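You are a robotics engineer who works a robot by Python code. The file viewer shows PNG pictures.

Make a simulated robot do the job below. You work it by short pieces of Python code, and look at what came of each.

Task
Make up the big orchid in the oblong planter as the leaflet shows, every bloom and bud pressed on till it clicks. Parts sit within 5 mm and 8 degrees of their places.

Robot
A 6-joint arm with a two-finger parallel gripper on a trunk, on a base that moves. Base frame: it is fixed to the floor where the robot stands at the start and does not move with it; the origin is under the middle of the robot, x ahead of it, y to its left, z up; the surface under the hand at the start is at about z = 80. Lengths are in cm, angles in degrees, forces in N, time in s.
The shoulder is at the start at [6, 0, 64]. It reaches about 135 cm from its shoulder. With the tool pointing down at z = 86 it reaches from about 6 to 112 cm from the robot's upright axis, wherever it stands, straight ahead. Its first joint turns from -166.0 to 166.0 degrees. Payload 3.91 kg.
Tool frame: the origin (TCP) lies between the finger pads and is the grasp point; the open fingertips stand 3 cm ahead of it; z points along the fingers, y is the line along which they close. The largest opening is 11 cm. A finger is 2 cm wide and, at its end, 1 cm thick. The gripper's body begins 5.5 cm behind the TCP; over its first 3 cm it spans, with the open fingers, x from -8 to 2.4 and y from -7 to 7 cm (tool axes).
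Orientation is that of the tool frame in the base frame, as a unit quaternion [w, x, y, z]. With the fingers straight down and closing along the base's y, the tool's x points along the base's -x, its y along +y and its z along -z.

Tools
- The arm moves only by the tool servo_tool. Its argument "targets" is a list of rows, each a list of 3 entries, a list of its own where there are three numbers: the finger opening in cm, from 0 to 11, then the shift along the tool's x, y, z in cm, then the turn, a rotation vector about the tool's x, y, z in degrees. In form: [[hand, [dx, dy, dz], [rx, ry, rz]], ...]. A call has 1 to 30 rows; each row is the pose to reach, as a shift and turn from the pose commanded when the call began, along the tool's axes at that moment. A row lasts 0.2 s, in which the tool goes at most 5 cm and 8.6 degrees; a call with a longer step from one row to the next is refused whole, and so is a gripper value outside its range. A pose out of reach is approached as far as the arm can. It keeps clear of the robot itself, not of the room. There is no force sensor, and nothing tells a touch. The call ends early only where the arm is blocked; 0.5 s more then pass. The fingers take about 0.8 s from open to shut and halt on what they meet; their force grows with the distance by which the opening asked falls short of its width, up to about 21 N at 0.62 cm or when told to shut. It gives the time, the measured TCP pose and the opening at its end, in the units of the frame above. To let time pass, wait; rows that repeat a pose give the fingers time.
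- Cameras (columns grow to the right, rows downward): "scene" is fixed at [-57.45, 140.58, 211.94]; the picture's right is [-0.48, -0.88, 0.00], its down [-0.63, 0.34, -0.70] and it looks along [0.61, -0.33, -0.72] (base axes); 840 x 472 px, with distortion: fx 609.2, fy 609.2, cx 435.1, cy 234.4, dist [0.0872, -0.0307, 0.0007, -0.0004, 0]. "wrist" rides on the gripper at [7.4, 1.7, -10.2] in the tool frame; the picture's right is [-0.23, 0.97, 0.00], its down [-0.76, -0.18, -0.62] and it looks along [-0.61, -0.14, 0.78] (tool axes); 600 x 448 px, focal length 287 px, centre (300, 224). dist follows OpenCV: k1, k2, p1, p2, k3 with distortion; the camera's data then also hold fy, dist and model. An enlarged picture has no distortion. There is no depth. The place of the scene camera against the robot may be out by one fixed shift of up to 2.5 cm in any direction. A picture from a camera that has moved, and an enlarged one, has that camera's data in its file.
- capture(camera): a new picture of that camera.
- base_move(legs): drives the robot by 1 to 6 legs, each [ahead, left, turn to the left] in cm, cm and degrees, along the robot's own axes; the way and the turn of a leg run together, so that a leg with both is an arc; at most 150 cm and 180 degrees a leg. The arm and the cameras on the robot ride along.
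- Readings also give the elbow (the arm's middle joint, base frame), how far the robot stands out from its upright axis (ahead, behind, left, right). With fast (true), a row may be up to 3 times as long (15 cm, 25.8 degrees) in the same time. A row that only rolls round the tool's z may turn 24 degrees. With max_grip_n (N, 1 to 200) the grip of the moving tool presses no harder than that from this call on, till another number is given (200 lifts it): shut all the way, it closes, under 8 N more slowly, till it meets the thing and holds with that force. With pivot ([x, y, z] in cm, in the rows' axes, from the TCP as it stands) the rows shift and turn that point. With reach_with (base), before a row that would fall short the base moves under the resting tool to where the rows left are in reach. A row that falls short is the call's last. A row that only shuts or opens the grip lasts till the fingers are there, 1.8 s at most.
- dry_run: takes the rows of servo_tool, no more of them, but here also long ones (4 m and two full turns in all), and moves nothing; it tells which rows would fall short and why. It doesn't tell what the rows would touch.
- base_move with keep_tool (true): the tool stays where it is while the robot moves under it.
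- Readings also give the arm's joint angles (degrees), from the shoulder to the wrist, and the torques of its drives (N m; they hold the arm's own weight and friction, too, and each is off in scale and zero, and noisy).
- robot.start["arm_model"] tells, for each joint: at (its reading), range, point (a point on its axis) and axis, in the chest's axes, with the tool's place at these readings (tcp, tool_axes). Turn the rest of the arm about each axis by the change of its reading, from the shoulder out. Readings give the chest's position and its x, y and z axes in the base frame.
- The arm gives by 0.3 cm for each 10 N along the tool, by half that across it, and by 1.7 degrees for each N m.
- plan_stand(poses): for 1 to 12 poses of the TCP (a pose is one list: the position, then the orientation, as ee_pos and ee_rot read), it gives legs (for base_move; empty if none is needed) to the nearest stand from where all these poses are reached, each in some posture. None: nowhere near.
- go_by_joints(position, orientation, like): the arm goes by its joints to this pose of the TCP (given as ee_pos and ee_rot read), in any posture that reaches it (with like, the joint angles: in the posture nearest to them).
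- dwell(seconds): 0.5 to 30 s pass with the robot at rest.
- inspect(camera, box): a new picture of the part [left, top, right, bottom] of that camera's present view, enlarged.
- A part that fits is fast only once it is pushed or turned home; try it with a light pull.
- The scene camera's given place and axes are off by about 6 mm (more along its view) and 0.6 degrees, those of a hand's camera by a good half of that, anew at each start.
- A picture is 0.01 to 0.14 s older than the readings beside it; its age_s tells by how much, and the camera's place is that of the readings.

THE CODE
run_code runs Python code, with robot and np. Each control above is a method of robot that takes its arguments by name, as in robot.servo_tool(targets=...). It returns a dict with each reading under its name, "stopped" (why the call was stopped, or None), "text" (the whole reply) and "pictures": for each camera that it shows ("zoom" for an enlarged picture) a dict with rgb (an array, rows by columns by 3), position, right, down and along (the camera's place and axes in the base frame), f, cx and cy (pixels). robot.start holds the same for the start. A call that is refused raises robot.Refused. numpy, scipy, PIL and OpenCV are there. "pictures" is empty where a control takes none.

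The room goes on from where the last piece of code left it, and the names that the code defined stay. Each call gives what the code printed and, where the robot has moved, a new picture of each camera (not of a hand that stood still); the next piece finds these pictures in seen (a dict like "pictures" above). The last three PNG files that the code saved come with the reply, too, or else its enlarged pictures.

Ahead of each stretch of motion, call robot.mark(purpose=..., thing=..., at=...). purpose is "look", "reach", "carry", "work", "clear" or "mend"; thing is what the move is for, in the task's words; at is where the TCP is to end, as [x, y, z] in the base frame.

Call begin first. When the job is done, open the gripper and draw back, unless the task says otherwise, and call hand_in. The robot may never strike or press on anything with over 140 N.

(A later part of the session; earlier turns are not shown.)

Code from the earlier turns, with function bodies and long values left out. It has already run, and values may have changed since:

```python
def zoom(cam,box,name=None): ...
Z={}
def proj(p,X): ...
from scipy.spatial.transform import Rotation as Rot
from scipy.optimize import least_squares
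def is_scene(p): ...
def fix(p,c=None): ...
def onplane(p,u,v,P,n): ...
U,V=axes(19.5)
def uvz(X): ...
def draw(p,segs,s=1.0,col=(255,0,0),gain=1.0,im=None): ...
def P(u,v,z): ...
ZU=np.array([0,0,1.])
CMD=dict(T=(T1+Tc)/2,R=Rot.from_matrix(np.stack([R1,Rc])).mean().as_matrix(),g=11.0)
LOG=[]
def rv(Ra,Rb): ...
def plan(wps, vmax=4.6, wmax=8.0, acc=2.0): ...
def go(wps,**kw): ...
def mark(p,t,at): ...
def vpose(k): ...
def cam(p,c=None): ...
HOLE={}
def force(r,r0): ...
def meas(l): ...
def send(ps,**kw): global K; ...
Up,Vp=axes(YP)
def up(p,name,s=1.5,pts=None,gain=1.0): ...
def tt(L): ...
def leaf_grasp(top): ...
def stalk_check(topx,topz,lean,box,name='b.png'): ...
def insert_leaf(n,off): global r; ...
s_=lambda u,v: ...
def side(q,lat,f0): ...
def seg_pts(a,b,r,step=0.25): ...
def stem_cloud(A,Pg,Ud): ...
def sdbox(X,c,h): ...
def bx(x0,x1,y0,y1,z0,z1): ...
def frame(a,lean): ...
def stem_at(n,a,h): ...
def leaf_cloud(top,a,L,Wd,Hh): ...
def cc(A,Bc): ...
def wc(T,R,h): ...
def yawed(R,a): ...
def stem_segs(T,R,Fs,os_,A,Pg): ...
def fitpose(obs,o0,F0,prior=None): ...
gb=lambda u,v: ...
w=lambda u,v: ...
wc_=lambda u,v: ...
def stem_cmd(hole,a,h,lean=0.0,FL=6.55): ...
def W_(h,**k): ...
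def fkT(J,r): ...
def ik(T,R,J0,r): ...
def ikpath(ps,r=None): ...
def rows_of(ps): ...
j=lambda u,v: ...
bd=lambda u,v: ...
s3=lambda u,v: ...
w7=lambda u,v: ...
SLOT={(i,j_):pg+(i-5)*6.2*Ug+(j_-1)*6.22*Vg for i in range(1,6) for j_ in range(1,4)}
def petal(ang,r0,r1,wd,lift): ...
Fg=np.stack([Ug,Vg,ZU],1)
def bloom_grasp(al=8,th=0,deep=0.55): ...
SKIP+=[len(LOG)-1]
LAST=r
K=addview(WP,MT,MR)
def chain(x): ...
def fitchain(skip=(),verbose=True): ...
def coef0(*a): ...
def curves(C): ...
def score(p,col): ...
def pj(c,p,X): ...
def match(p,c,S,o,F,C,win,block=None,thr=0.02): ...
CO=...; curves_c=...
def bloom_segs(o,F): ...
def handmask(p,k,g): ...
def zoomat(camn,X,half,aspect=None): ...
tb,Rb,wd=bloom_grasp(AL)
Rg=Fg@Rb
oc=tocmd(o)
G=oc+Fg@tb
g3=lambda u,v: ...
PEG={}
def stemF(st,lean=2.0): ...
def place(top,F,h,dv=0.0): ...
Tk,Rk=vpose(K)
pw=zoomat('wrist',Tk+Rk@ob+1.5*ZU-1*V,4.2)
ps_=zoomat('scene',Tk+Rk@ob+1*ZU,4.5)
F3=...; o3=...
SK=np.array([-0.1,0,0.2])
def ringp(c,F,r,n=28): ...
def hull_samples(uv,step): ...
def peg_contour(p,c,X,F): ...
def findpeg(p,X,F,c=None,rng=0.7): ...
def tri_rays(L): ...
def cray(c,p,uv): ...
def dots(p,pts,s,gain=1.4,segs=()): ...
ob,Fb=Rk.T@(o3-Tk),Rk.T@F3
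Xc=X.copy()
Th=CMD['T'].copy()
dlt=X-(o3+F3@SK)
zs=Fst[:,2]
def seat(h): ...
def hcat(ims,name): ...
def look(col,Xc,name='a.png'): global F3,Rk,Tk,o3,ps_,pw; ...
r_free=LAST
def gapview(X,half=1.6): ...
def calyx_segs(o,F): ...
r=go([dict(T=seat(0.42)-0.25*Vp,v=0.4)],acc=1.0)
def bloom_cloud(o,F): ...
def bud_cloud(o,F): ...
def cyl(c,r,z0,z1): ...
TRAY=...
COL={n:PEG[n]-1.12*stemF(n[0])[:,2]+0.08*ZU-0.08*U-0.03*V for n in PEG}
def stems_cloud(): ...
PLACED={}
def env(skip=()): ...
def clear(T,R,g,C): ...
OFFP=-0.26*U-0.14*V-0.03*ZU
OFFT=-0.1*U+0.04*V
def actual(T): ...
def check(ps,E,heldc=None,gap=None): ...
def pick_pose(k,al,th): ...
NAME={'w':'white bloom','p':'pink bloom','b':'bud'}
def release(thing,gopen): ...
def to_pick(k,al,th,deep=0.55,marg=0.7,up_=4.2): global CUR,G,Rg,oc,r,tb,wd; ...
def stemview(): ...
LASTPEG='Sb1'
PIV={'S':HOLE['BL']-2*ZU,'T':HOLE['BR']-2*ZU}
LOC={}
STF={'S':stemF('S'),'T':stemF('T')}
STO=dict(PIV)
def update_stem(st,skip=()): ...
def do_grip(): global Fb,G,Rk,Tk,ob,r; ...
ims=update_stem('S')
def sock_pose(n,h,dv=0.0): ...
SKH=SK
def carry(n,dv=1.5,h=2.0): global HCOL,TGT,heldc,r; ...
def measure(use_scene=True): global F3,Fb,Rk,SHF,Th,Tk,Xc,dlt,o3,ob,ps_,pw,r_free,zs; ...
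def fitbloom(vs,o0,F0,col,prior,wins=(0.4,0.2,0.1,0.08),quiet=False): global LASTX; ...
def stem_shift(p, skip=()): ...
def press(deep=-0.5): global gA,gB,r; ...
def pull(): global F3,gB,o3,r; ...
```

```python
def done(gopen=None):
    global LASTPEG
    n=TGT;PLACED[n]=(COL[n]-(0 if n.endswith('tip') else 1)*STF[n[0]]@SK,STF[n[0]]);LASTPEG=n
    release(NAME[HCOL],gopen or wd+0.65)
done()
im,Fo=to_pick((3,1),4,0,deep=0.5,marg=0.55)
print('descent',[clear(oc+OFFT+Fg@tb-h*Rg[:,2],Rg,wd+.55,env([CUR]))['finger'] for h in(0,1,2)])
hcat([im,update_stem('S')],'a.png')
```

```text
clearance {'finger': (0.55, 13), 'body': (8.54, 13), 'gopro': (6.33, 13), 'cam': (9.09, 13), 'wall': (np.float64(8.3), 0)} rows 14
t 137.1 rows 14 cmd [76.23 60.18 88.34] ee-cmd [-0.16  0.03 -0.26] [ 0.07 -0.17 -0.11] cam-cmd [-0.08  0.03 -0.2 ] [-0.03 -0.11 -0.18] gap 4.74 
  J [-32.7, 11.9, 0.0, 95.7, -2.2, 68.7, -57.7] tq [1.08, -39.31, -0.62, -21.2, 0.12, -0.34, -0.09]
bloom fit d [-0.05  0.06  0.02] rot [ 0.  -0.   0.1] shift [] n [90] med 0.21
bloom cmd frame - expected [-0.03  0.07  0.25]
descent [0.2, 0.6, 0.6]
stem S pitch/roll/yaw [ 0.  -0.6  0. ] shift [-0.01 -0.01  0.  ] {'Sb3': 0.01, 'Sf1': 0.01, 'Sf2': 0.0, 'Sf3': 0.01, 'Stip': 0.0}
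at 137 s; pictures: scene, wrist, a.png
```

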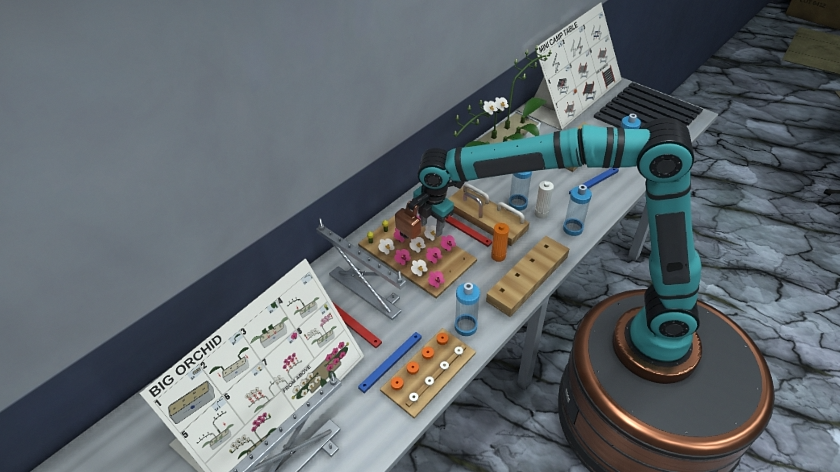

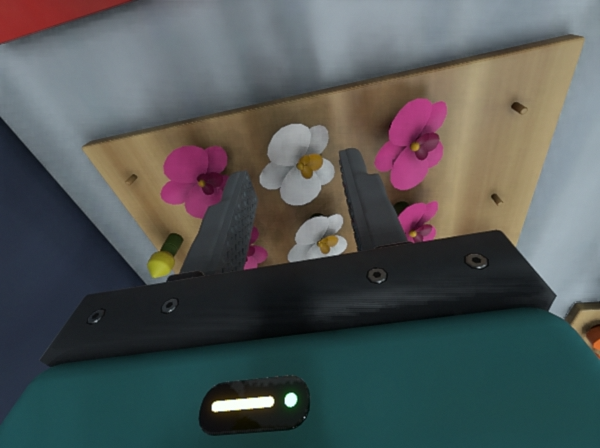

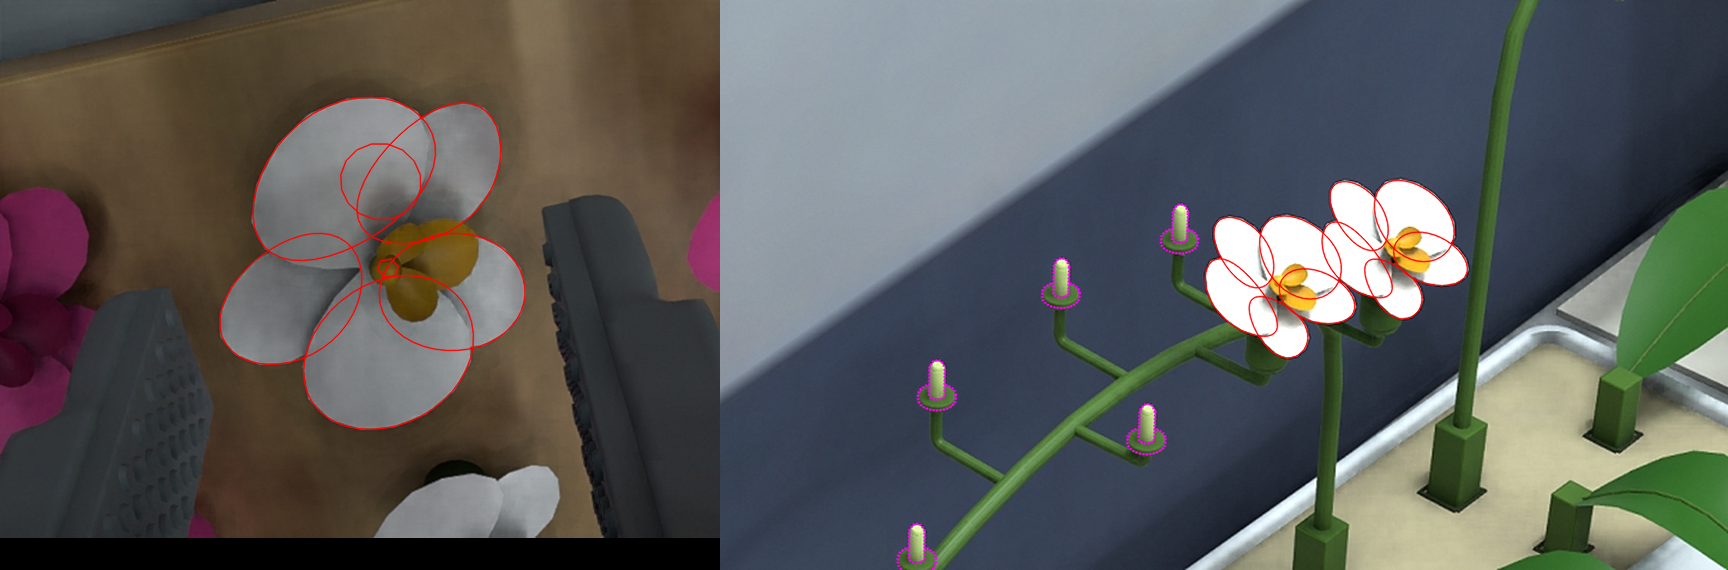

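```python
im=do_grip()
hcat([im],'a.png')
```

```text
t 139.1 rows 4 cmd [76.4  60.25 85.7 ] ee-cmd [-0.07  0.07  0.1 ] [-0.12 -0.04 -0.11] cam-cmd [-0.02 -0.02  0.11] [-0.26  0.08 -0.01] gap 4.02 
  J [-32.6, 12.7, 0.0, 97.1, -2.2, 66.7, -57.6] tq [-0.17, -41.23, -0.5, -21.56, 0.13, -0.65, -0.09]
force [ 1.6 -1.1 -1.5] expected gap 4.03
bloom fit d [0.04 0.12 0.13] rot [-0.1  0.4 -0.1] shift [] n [63] med 0.29
at 139 s; pictures: scene, wrist, a.png
```

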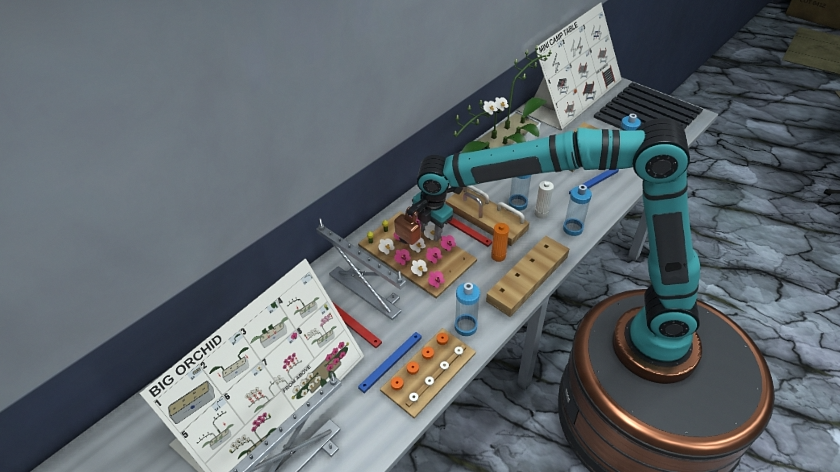

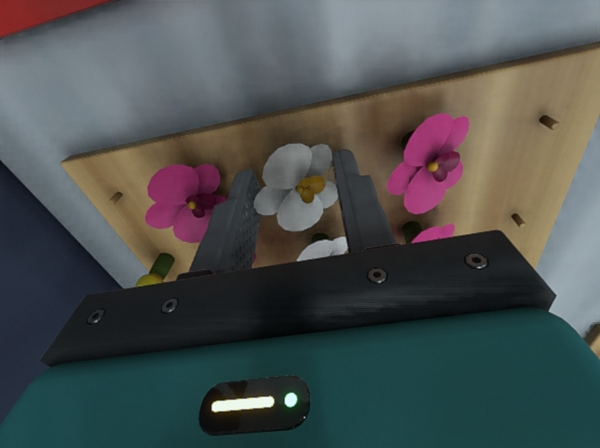

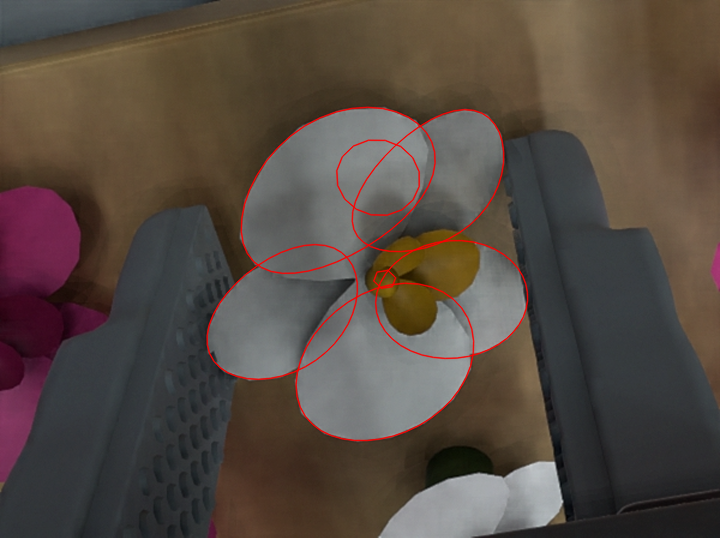

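```python
carry('Sb3');measure()
```

```text
clearance {'finger': (1.11, 0), 'body': (7.86, 0), 'gopro': (5.64, 0), 'cam': (8.55, 0), 'held': (1.4, 11), 'wall': (np.float64(7.9), 11)} rows 12
t 142.6 rows 13 cmd [ 85.33  31.38 108.25] ee-cmd [-0.28  0.05  0.17] [-0.01 -0.08  0.11] cam-cmd [-0.2  -0.11  0.15] [-0.09  0.02  0.22] gap 4.02 
  J [-8.3, 9.1, 0.0, 78.0, -2.5, 88.2, -81.4] tq [-0.19, -37.9, -0.99, -21.26, 0.06, -0.4, -0.1]
bloom fit d [ 0.   -0.01  0.02] rot [-0.2  0.  -0.1] shift [ 0.09 -0.08] n [45, 31] med 0.16
peg model [ 85.25  29.59 101.61] stereo [ 85.22  29.77 101.6 ] [0.0, 0.01] wrist+height [ 85.22  29.78 101.55] scene peg off [-0.4  1.1]
move [-0.04 -1.49 -2.22] misalign [-0.2  0.1 -0.3]
at 143 s; pictures: scene, wrist, a.png
```

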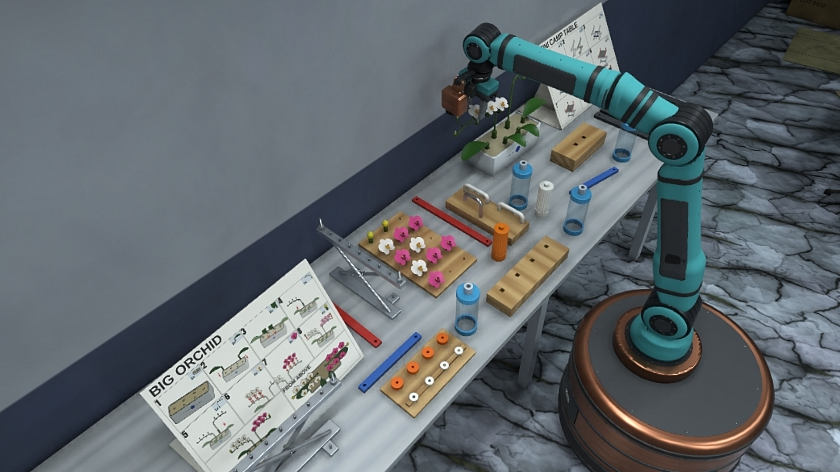

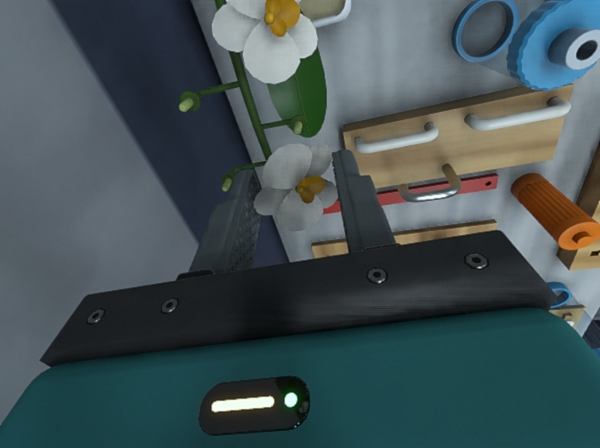

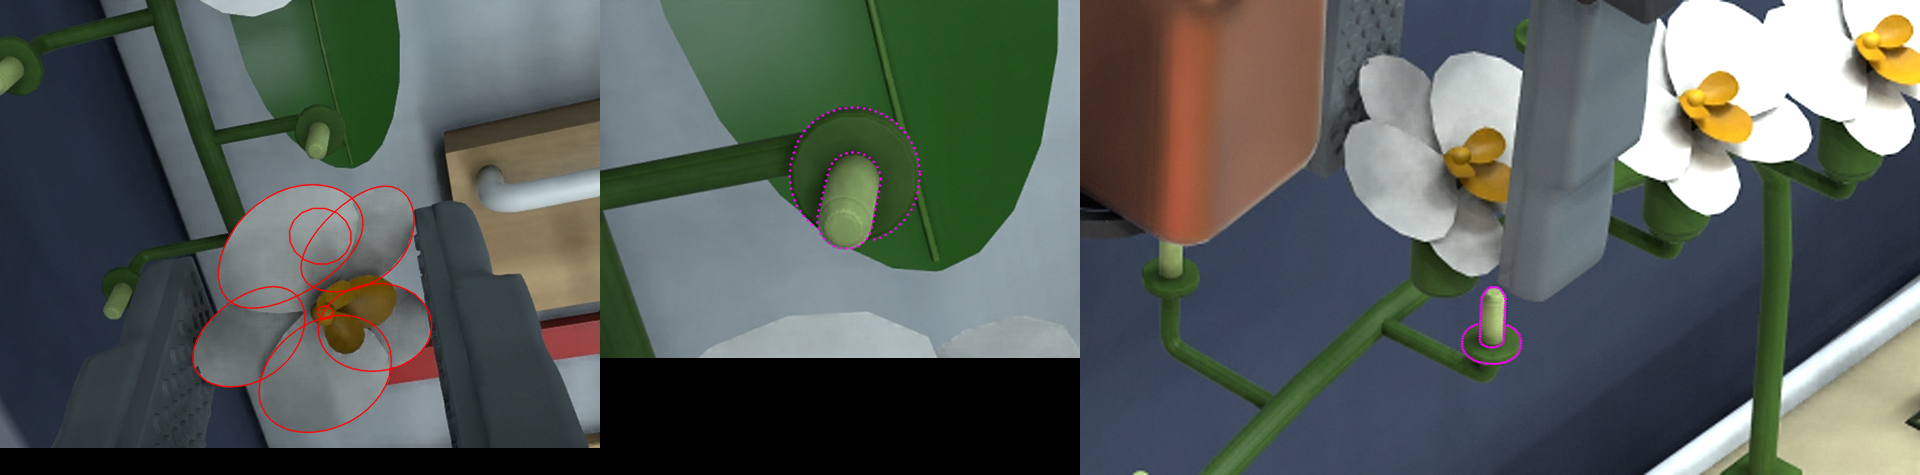

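```python
if press(): pull()
```

```text
engaged [-0.9  0.8  0.3]
pressed [-4.2  4.2 11.7] give 0.53
pull [-1.3  0.1 -0.9]
pegs moved [('Sf1', [-0.04, -0.08]), ('Sf2', [0.36, 0.66]), ('Sf3', [-0.32, -0.36]), ('Stip', [-0.09, -0.14])]
bloom fit d [ 0.01  0.02 -0.04] rot [ 0.5 -0.5  0.2] shift [] n [47] med 0.28
bloom vs stem [ 0.6 -0.1 -0.1]
at 146 s; pictures: scene, wrist, b.png
```

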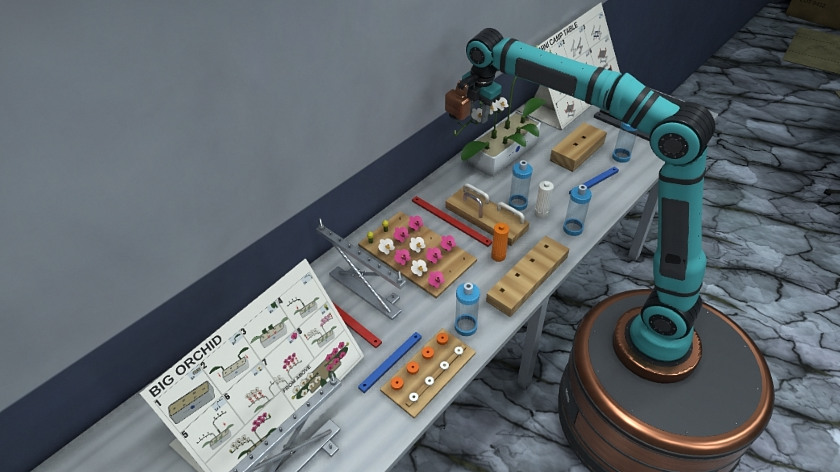

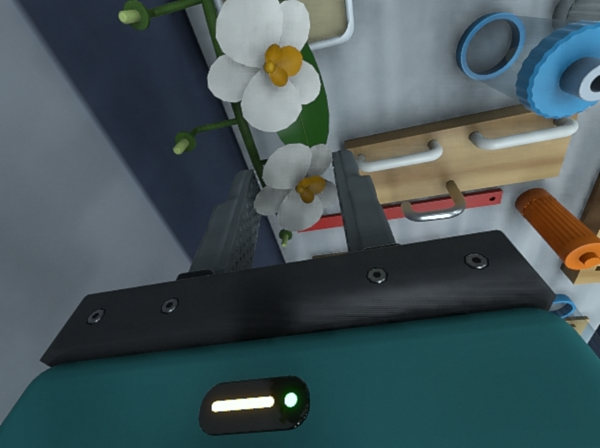

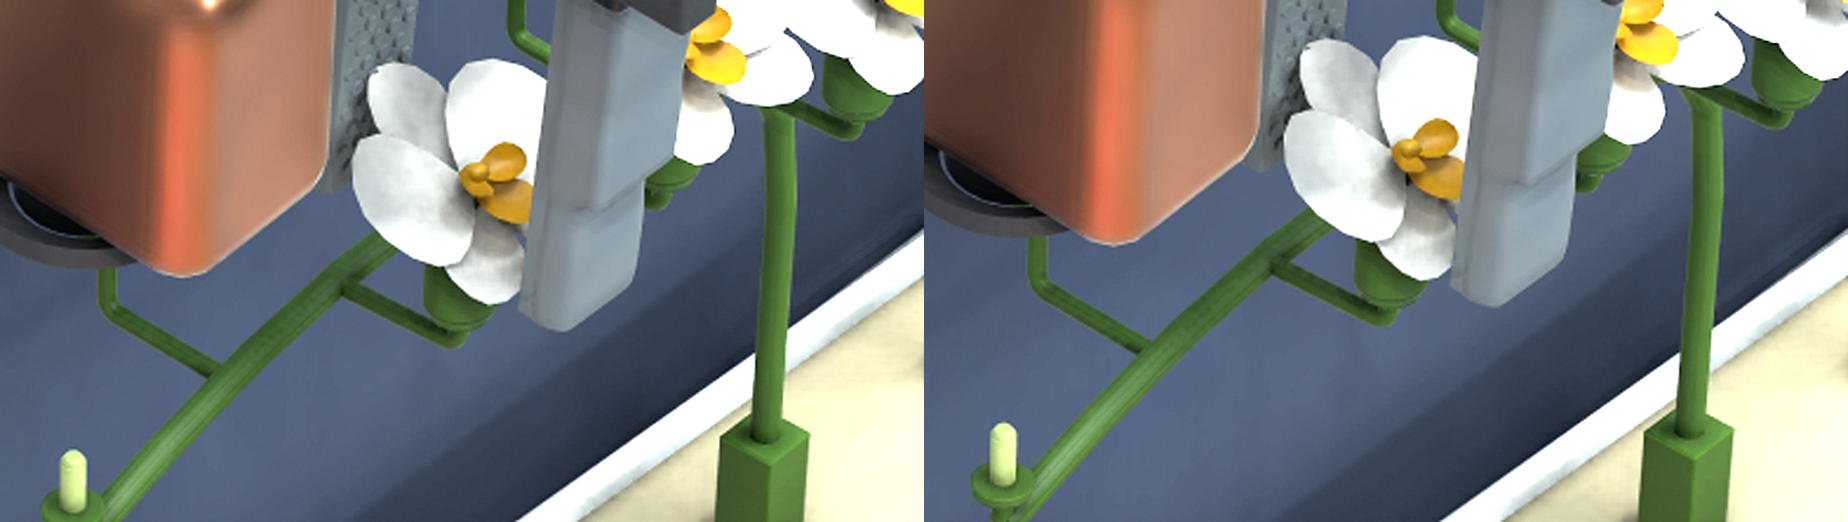

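```python
done()
im,Fo=to_pick((3,2),4,0,deep=0.5,marg=0.55)
im2=update_stem('S')
hcat([im,im2],'a.png')
```

```text
clearance {'finger': (0.55, 14), 'body': (7.25, 0), 'gopro': (6.47, 14), 'cam': (10.92, 0), 'wall': (np.float64(8.0), 0)} rows 15
t 150.9 rows 15 cmd [76.11 66.4  88.34] ee-cmd [-0.   -0.09  0.06] [ 0.09 -0.31  0.41] cam-cmd [0.04 0.06 0.09] [-0.03 -0.25  0.28] gap 4.84 
  J [-36.7, 15.0, 0.0, 91.2, -2.4, 70.0, -53.3] tq [1.0, -42.76, -1.12, -21.38, 0.09, -0.4, -0.04]
bloom fit d [0.01 0.03 0.05] rot [0.1 0.2 0. ] shift [] n [90] med 0.19
bloom cmd frame - expected [-0.11  0.09 -0.03]
stem S pitch/roll/yaw [ 0.  -0.5  0. ] shift [-0.   -0.    0.01] {'Sf1': 0.0, 'Sf2': 0.0, 'Sf3': 0.01, 'Stip': 0.01}
at 151 s; pictures: scene, wrist, a.png
```

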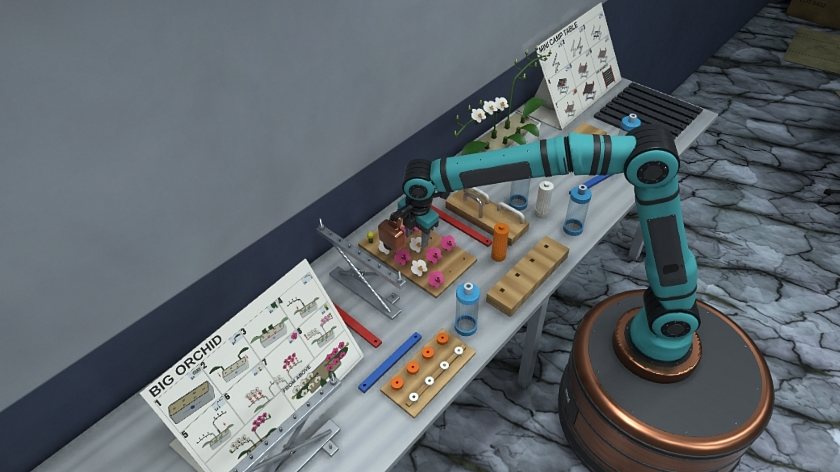

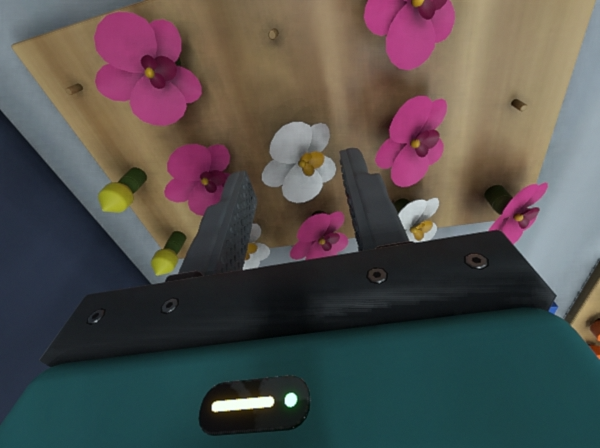

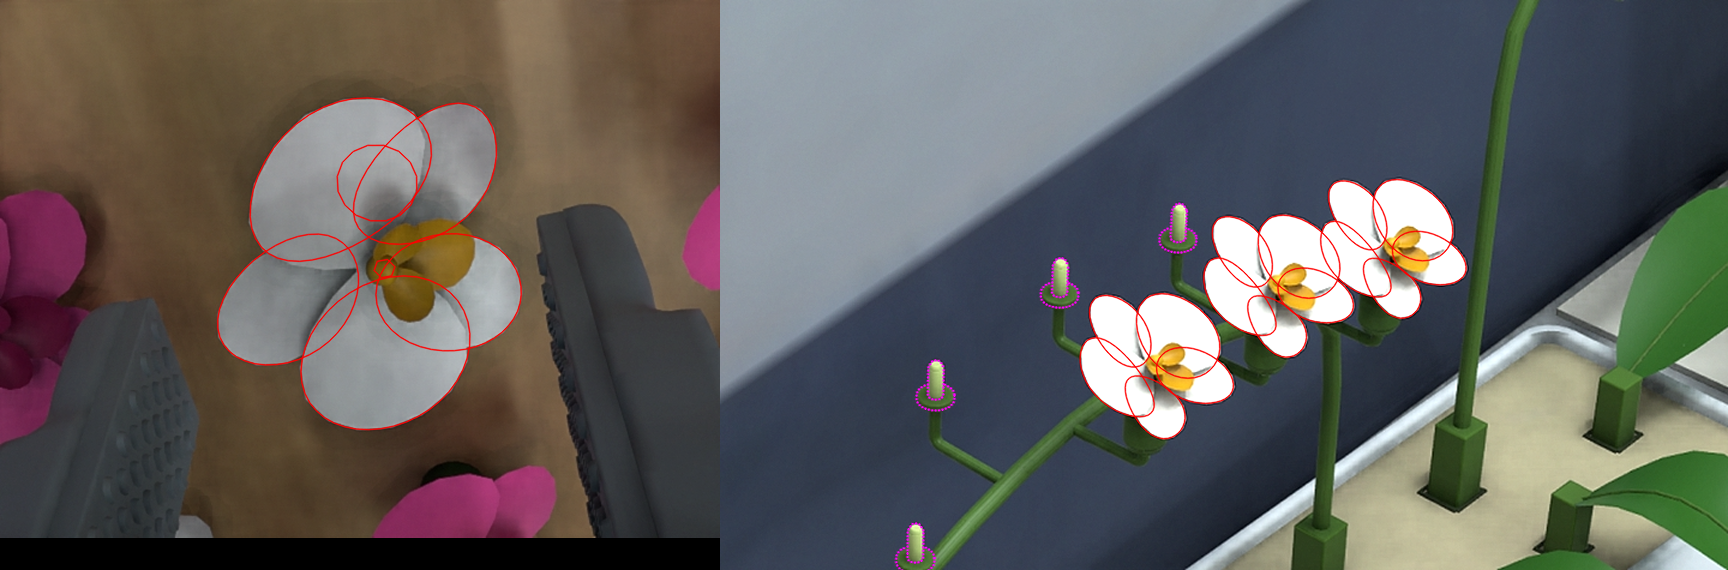

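```python
im=do_grip()
hcat([im],'a.png')
```

```text
t 152.8 rows 4 cmd [76.2  66.49 85.42] ee-cmd [-0.11  0.15  0.2 ] [-0.03 -0.09  0.31] cam-cmd [-0.03 -0.02  0.2 ] [-0.06 -0.08  0.3 ] gap 3.97 
  J [-36.8, 15.8, 0.0, 93.1, -2.4, 67.5, -53.1] tq [-0.41, -44.33, -0.57, -20.88, 0.08, -0.33, -0.14]
force [ 2.7 -0.4 -0.7] expected gap 4.03
bloom fit d [-0.08  0.1   0.22] rot [-0.1 -1.4  0.1] shift [] n [62] med 0.2
at 153 s; pictures: scene, wrist, a.png
```

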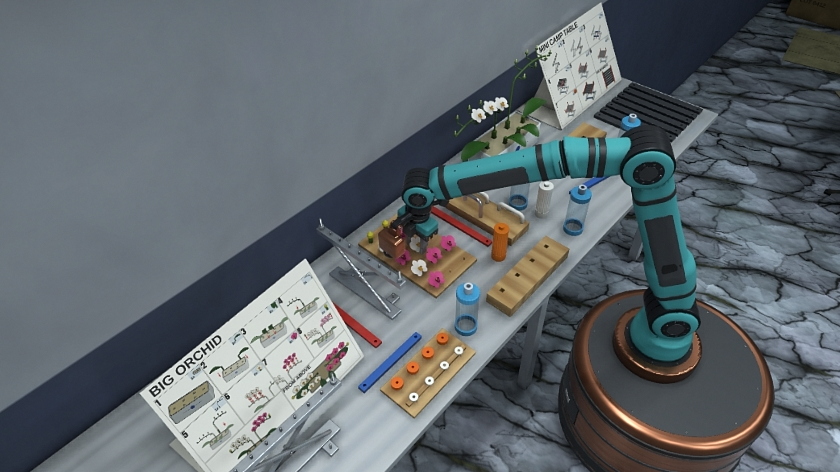

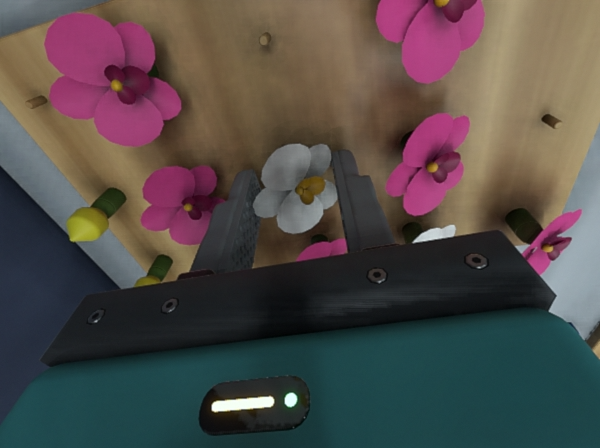

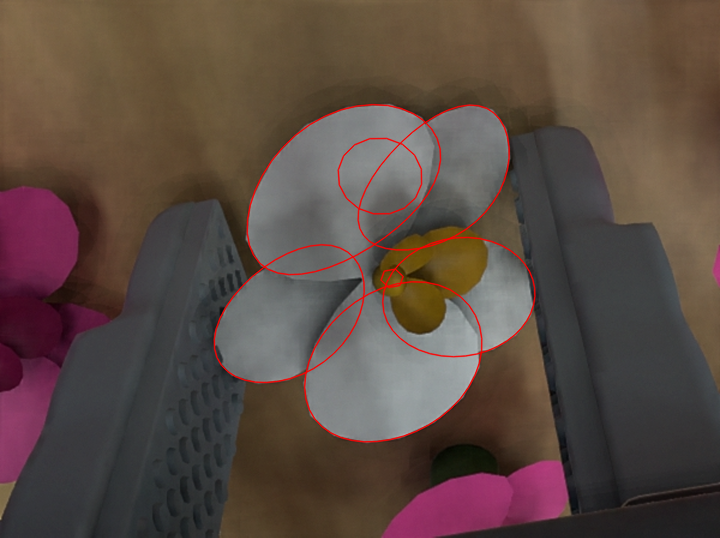

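```python
carry('Sf1');measure()
```

```text
clearance {'finger': (0.44, 15), 'body': (7.48, 0), 'gopro': (5.44, 0), 'cam': (11.22, 0), 'held': (1.4, 15), 'wall': (np.float64(2.1), 15)} rows 16
t 157.2 rows 17 cmd [ 90.96  23.14 108.19] ee-cmd [-0.21 -0.19  0.24] [ 0.34 -0.22  0.07] cam-cmd [-0.37 -0.2   0.13] [ 0.31 -0.18  0.12] gap 3.97 
  J [-1.1, 14.7, 0.0, 70.7, -1.6, 91.0, -88.1] tq [-0.69, -42.32, -0.71, -21.38, 0.21, -0.51, -0.06]
bloom fit d [ 0.  0. -0.] rot [-0.1  0.2 -0.2] shift [ 0.03 -0.07] n [51, 29] med 0.19
peg model [ 90.81  21.27 101.81] stereo [ 90.75  21.36 101.78] [0.0, 0.01] wrist+height [ 90.75  21.37 101.77] scene peg off [-0.   0.7]
move [-0.03 -1.44 -2.24] misalign [ 0.1 -0.1 -0.3]
at 157 s; pictures: scene, wrist, a.png
```

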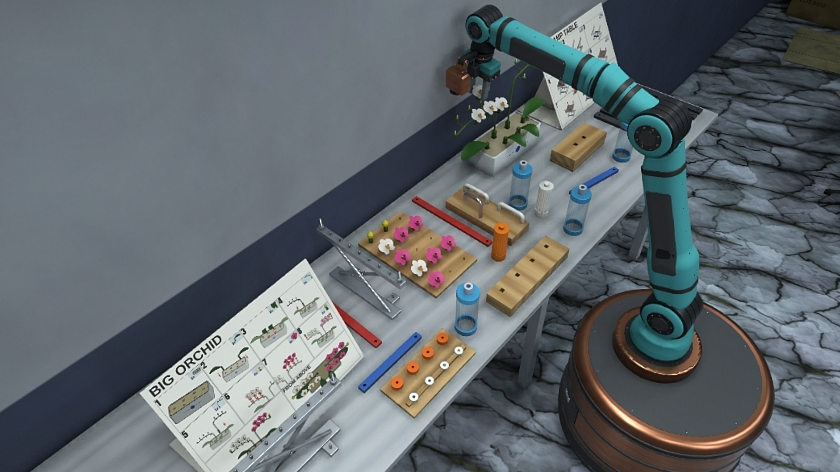

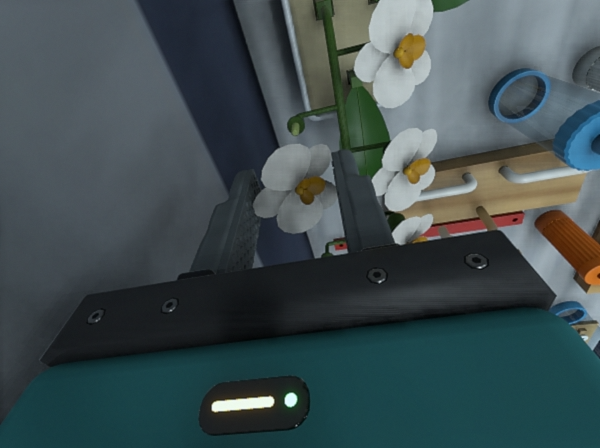

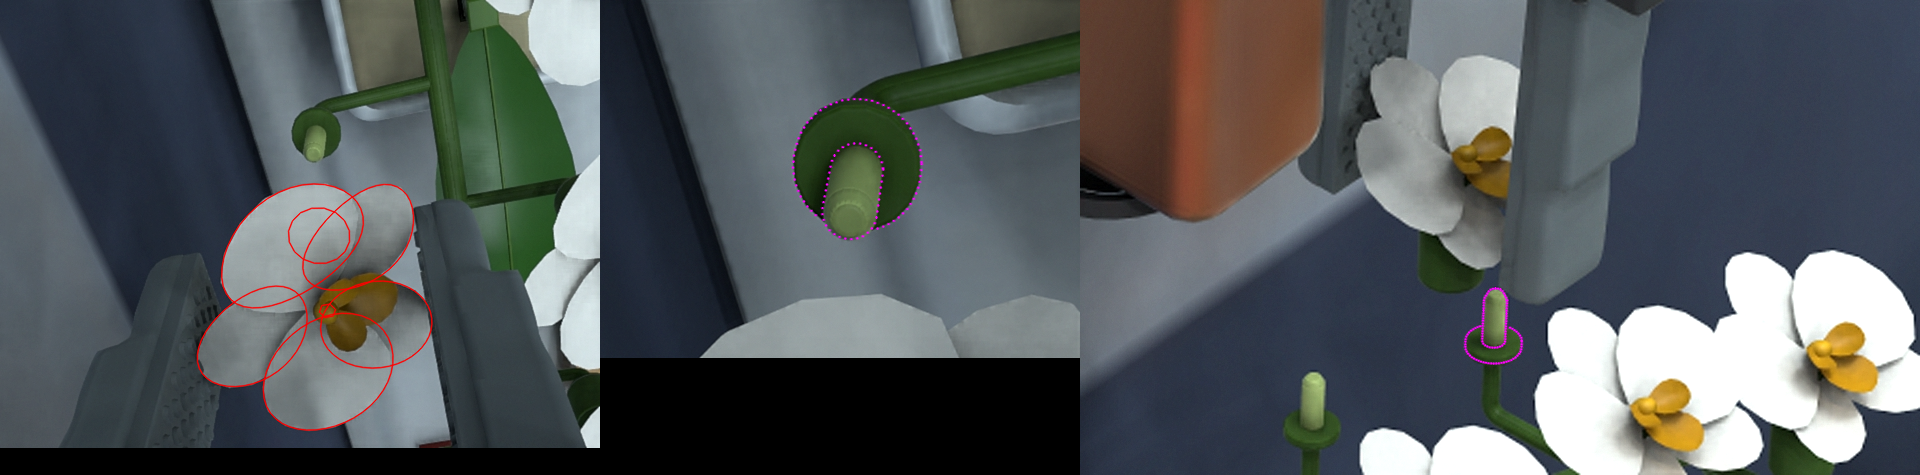

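```python
import inspect as _i
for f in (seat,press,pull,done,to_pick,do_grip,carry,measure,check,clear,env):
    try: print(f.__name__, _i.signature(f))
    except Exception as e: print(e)
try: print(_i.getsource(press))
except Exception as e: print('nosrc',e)
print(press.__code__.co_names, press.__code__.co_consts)
print(seat(0))
```

```text
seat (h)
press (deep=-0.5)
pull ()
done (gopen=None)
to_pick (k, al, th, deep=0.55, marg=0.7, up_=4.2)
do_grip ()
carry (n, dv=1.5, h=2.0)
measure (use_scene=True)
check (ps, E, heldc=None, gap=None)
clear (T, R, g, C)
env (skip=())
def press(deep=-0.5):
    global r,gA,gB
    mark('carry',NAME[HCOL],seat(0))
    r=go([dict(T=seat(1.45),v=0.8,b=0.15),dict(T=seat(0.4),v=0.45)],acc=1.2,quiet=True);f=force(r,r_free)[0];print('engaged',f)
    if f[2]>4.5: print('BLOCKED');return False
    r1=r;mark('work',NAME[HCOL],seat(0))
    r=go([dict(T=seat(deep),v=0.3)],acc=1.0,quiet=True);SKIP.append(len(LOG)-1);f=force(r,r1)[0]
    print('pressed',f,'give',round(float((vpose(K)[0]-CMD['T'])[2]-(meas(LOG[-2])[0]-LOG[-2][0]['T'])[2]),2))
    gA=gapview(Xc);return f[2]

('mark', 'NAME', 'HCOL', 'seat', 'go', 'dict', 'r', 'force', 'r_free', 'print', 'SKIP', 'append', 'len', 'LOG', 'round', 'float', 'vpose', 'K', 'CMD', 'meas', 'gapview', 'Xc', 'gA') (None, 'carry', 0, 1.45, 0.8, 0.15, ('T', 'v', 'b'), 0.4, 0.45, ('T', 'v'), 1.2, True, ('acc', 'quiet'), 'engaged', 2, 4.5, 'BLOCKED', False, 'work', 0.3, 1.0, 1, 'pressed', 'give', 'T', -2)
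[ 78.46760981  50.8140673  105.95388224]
at 157 s; pictures: none, as the robot has not moved
```

```python
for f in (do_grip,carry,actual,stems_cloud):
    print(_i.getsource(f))
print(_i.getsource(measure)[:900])
ps=plan([dict(T=seat(1.45),v=0.8,b=0.15),dict(T=seat(0),v=0.45)],acc=1.2)
check(ps,env(),None,3.97)
```

```text
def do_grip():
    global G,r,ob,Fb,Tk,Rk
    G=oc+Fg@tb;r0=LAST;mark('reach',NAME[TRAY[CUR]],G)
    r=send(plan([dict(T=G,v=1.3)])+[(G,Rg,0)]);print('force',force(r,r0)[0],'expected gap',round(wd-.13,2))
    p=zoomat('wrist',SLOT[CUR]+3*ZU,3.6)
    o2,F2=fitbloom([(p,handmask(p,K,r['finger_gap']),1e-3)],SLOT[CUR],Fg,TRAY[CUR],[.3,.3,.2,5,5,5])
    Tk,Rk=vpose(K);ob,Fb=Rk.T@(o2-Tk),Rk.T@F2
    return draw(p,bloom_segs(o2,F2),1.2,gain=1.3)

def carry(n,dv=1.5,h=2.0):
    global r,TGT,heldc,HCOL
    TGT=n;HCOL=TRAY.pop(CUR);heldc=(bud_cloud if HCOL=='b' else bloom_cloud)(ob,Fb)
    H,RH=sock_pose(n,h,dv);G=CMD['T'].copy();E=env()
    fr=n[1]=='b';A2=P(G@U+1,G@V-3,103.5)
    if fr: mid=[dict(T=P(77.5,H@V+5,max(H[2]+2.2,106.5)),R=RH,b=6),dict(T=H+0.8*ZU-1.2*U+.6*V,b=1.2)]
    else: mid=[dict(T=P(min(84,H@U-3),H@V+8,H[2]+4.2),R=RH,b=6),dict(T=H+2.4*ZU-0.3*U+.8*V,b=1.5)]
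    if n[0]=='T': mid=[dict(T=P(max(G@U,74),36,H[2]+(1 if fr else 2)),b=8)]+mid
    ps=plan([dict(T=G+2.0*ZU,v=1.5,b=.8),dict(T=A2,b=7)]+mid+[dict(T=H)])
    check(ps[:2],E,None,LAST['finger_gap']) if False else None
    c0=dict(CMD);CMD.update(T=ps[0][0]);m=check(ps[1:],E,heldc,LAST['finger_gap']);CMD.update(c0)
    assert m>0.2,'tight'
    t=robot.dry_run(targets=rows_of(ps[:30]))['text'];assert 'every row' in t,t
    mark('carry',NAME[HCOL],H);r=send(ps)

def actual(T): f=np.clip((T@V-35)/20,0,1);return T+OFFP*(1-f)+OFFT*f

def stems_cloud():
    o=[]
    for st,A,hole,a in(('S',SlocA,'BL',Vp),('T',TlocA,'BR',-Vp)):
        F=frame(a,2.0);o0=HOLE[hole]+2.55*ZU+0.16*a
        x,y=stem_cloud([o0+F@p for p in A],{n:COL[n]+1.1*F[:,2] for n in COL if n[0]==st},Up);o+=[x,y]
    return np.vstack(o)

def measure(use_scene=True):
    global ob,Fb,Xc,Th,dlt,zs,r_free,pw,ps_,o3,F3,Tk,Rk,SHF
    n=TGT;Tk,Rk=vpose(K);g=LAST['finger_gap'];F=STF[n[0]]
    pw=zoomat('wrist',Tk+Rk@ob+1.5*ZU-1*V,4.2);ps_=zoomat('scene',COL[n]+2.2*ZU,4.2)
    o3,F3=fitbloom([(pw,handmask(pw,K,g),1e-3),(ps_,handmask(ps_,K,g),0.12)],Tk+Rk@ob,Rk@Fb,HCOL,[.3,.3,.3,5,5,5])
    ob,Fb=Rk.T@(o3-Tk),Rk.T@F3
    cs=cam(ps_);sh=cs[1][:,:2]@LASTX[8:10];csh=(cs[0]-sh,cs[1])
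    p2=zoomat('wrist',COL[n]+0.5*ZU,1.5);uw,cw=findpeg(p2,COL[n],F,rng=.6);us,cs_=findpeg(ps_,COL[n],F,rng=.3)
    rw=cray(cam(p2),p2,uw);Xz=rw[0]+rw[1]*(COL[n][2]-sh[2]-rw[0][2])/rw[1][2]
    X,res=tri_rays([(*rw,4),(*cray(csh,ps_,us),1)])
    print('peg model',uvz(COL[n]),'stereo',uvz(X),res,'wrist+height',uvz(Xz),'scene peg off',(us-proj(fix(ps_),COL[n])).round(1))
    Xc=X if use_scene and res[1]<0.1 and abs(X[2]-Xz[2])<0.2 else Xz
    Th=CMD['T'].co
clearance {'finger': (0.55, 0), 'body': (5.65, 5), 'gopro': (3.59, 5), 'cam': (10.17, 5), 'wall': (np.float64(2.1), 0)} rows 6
at 157 s; pictures: none, as the robot has not moved
```

```python
if press(): pull()
```

```text
engaged [-0.9  0.4 -0.7]
pressed [ 4.3  2.4 14.6] give 0.52
pull [-0.8  1.  -2. ]
pegs moved [('Sf2', [-0.09, -0.06]), ('Sf3', [-0.08, -0.06]), ('Stip', [-0.08, -0.07])]
bloom fit d [-0.01 -0.02  0.03] rot [-0.3 -0.1 -0. ] shift [] n [48] med 0.29
bloom vs stem [-0.   0.1 -0.4]
at 161 s; pictures: scene, wrist, b.png
```

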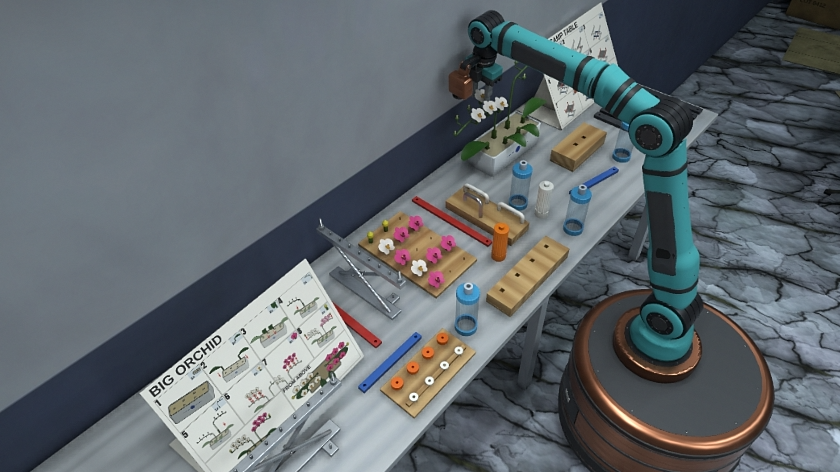

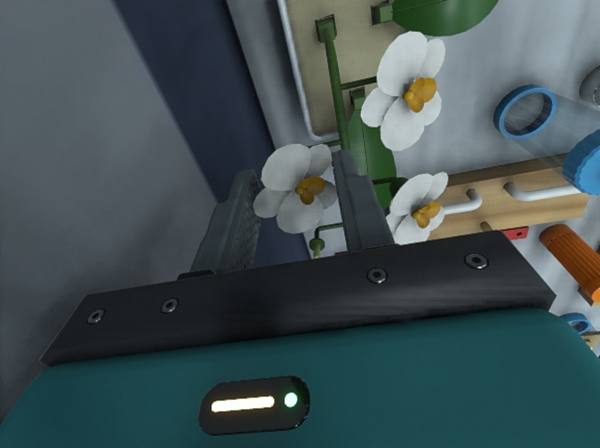

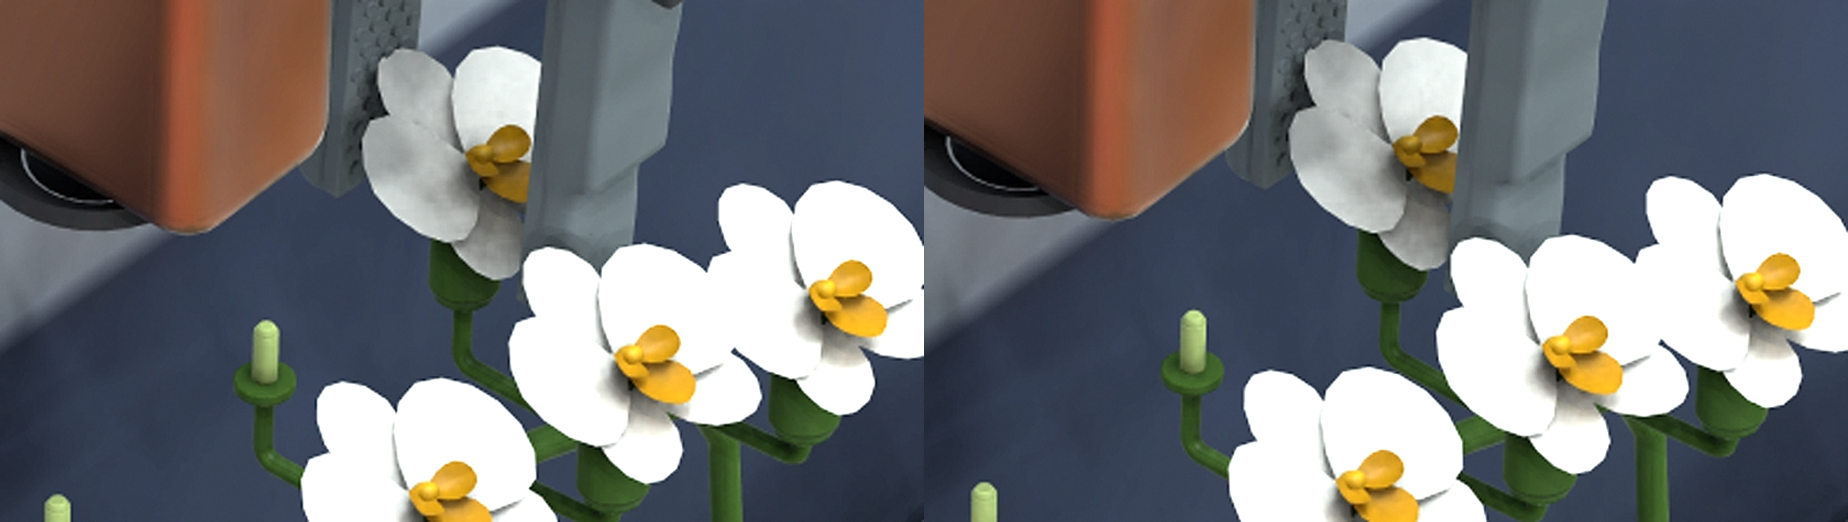

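```python
for L in LOG[-4:]:
    print(uvz(L[0]['T']), uvz(meas(L)[0]-L[0]['T']), uvz(meas(L)[0]))
print(uvz(vpose(K)[0]), 'foot now', uvz(o3+F3@SK), 'Xc', uvz(Xc))
```

```text
[ 90.96  23.14 108.19] [-0.29 -0.19  0.18] [ 90.67  22.95 108.37]
[ 90.93  21.72 106.35] [-0.15 -0.14  0.06] [ 90.78  21.58 106.41]
[ 90.93  21.69 105.45] [-0.23 -0.07  0.58] [ 90.7   21.62 106.03]
[ 90.93  21.62 106.33] [-0.3  -0.04 -0.09] [ 90.62  21.58 106.25]
[ 90.62  21.58 106.25] foot now [ 90.71  21.42 101.92] Xc [ 90.75  21.36 101.78]
at 161 s; pictures: none, as the robot has not moved
```

```python
def pull(h=0.55):
    global r,gB,o3,F3
    a=Vp if TGT[0]=='S' else -Vp
    r0=r_free;r=go([dict(T=seat(h)-0.1*a,v=0.45)],acc=1.2,quiet=True);SKIP.append(len(LOG)-1);print('pull',force(r,r0)[0])
    gB=gapview(Xc);p=zoom('scene',[445,80,525,135] if TGT[0]=='S' else [495,32,565,85]);print('pegs moved',stem_shift(p))
    Tk,Rk=vpose(K);pw=zoomat('wrist',Tk+Rk@ob+1.5*ZU-1*V,4.2)
    if HCOL!='b':
        o3,F3=fitbloom([(pw,handmask(pw,K,LAST['finger_gap']),1e-3)],Tk+Rk@ob,Rk@Fb,HCOL,[.3,.3,.3,5,5,5]);print('bloom vs stem',rv(STF[TGT[0]],F3).round(1),'foot moved',uvz(o3+F3@SK-Xc))
    hcat([up(gA,None,1.1,gain=2.0),up(gB,None,1.1,gain=2.0)],'b.png')
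pull(0.66)
```

```text
pull [-0.4  1.5 -1.6]
pegs moved [('Sf2', [-0.03, -0.34]), ('Sf3', [-0.04, -0.32]), ('Stip', [-0.03, -0.31])]
bloom fit d [-0.   -0.01  0.01] rot [-0.2 -0.2  0. ] shift [] n [49] med 0.21
bloom vs stem [ 0.  -0.1 -0.4] foot moved [-0.05 -0.11  0.48]
at 162 s; pictures: scene, wrist, b.png
```

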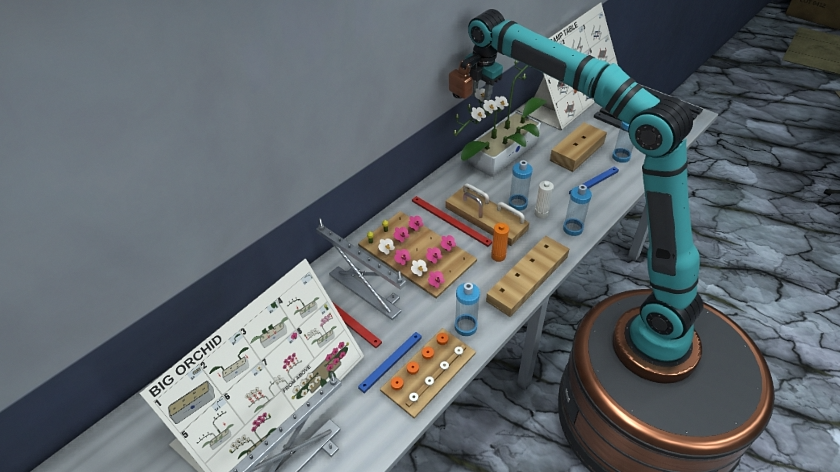

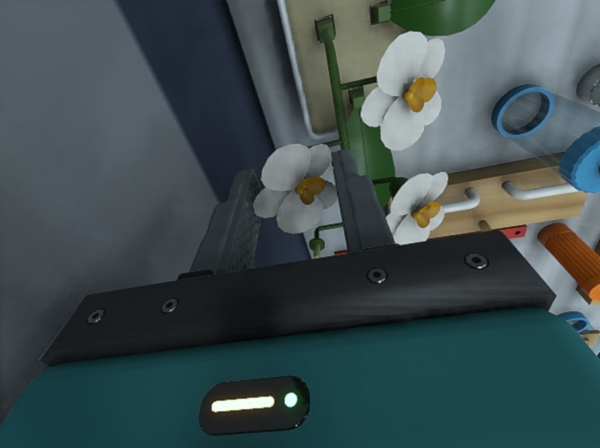

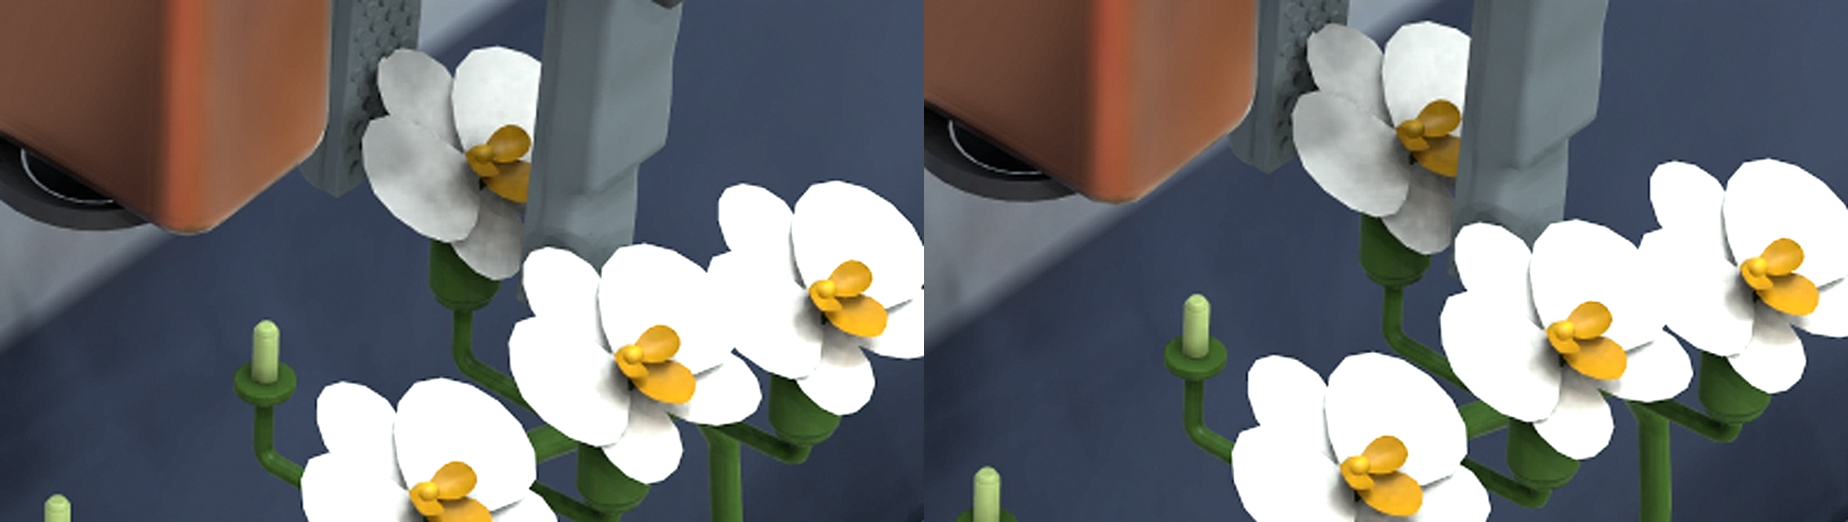

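```python
E=env()
for g in (3.97,4.4,4.55,4.8):
    print(g,[clear(actual(seat(-0.12)-CMD['R'][:,2]*d),CMD['R'],g,E)['finger'] for d in (0,0.5,1,1.5,2,3,4)])
print(wd)
```

```text
3.97 [0.77, 0.92, 1.13, 1.13, 1.13, 1.15, 1.64]
4.4 [0.55, 0.74, 0.97, 0.97, 0.97, 1.03, 1.58]
4.55 [0.48, 0.69, 0.9, 0.9, 0.9, 0.96, 1.57]
4.8 [0.36, 0.61, 0.77, 0.77, 0.77, 0.85, 1.54]
4.1615790300692455
at 162 s; pictures: none, as the robot has not moved
```

```python
done(4.7)
im,Fo=to_pick((2,3),4,5,deep=0.5,marg=0.55)
im2=update_stem('S')
hcat([im,im2],'a.png')
```

```text
clearance {'finger': (0.55, 17), 'body': (6.15, 0), 'gopro': (1.63, 17), 'cam': (10.56, 0), 'wall': (np.float64(2.2), 0)} rows 18
t 167.0 rows 18 cmd [69.8  72.03 88.32] ee-cmd [-0.02 -0.13  0.18] [0.22 0.   0.21] cam-cmd [ 0.12 -0.02  0.18] [0.1  0.15 0.11] gap 4.7 
  J [-42.2, 12.9, 0.0, 94.0, 1.0, 66.5, -49.2] tq [0.32, -41.26, -0.88, -21.19, 0.17, -0.46, -0.11]
bloom fit d [-0.08 -0.05  0.01] rot [0.  0.1 0. ] shift [] n [88] med 0.21
bloom cmd frame - expected [-0.23  0.07 -0.16]
stem S pitch/roll/yaw [-0.  -0.8 -0. ] shift [-0.   -0.    0.03] {'Sf2': 0.01, 'Sf3': 0.01, 'Stip': 0.01}
at 167 s; pictures: scene, wrist, a.png
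```

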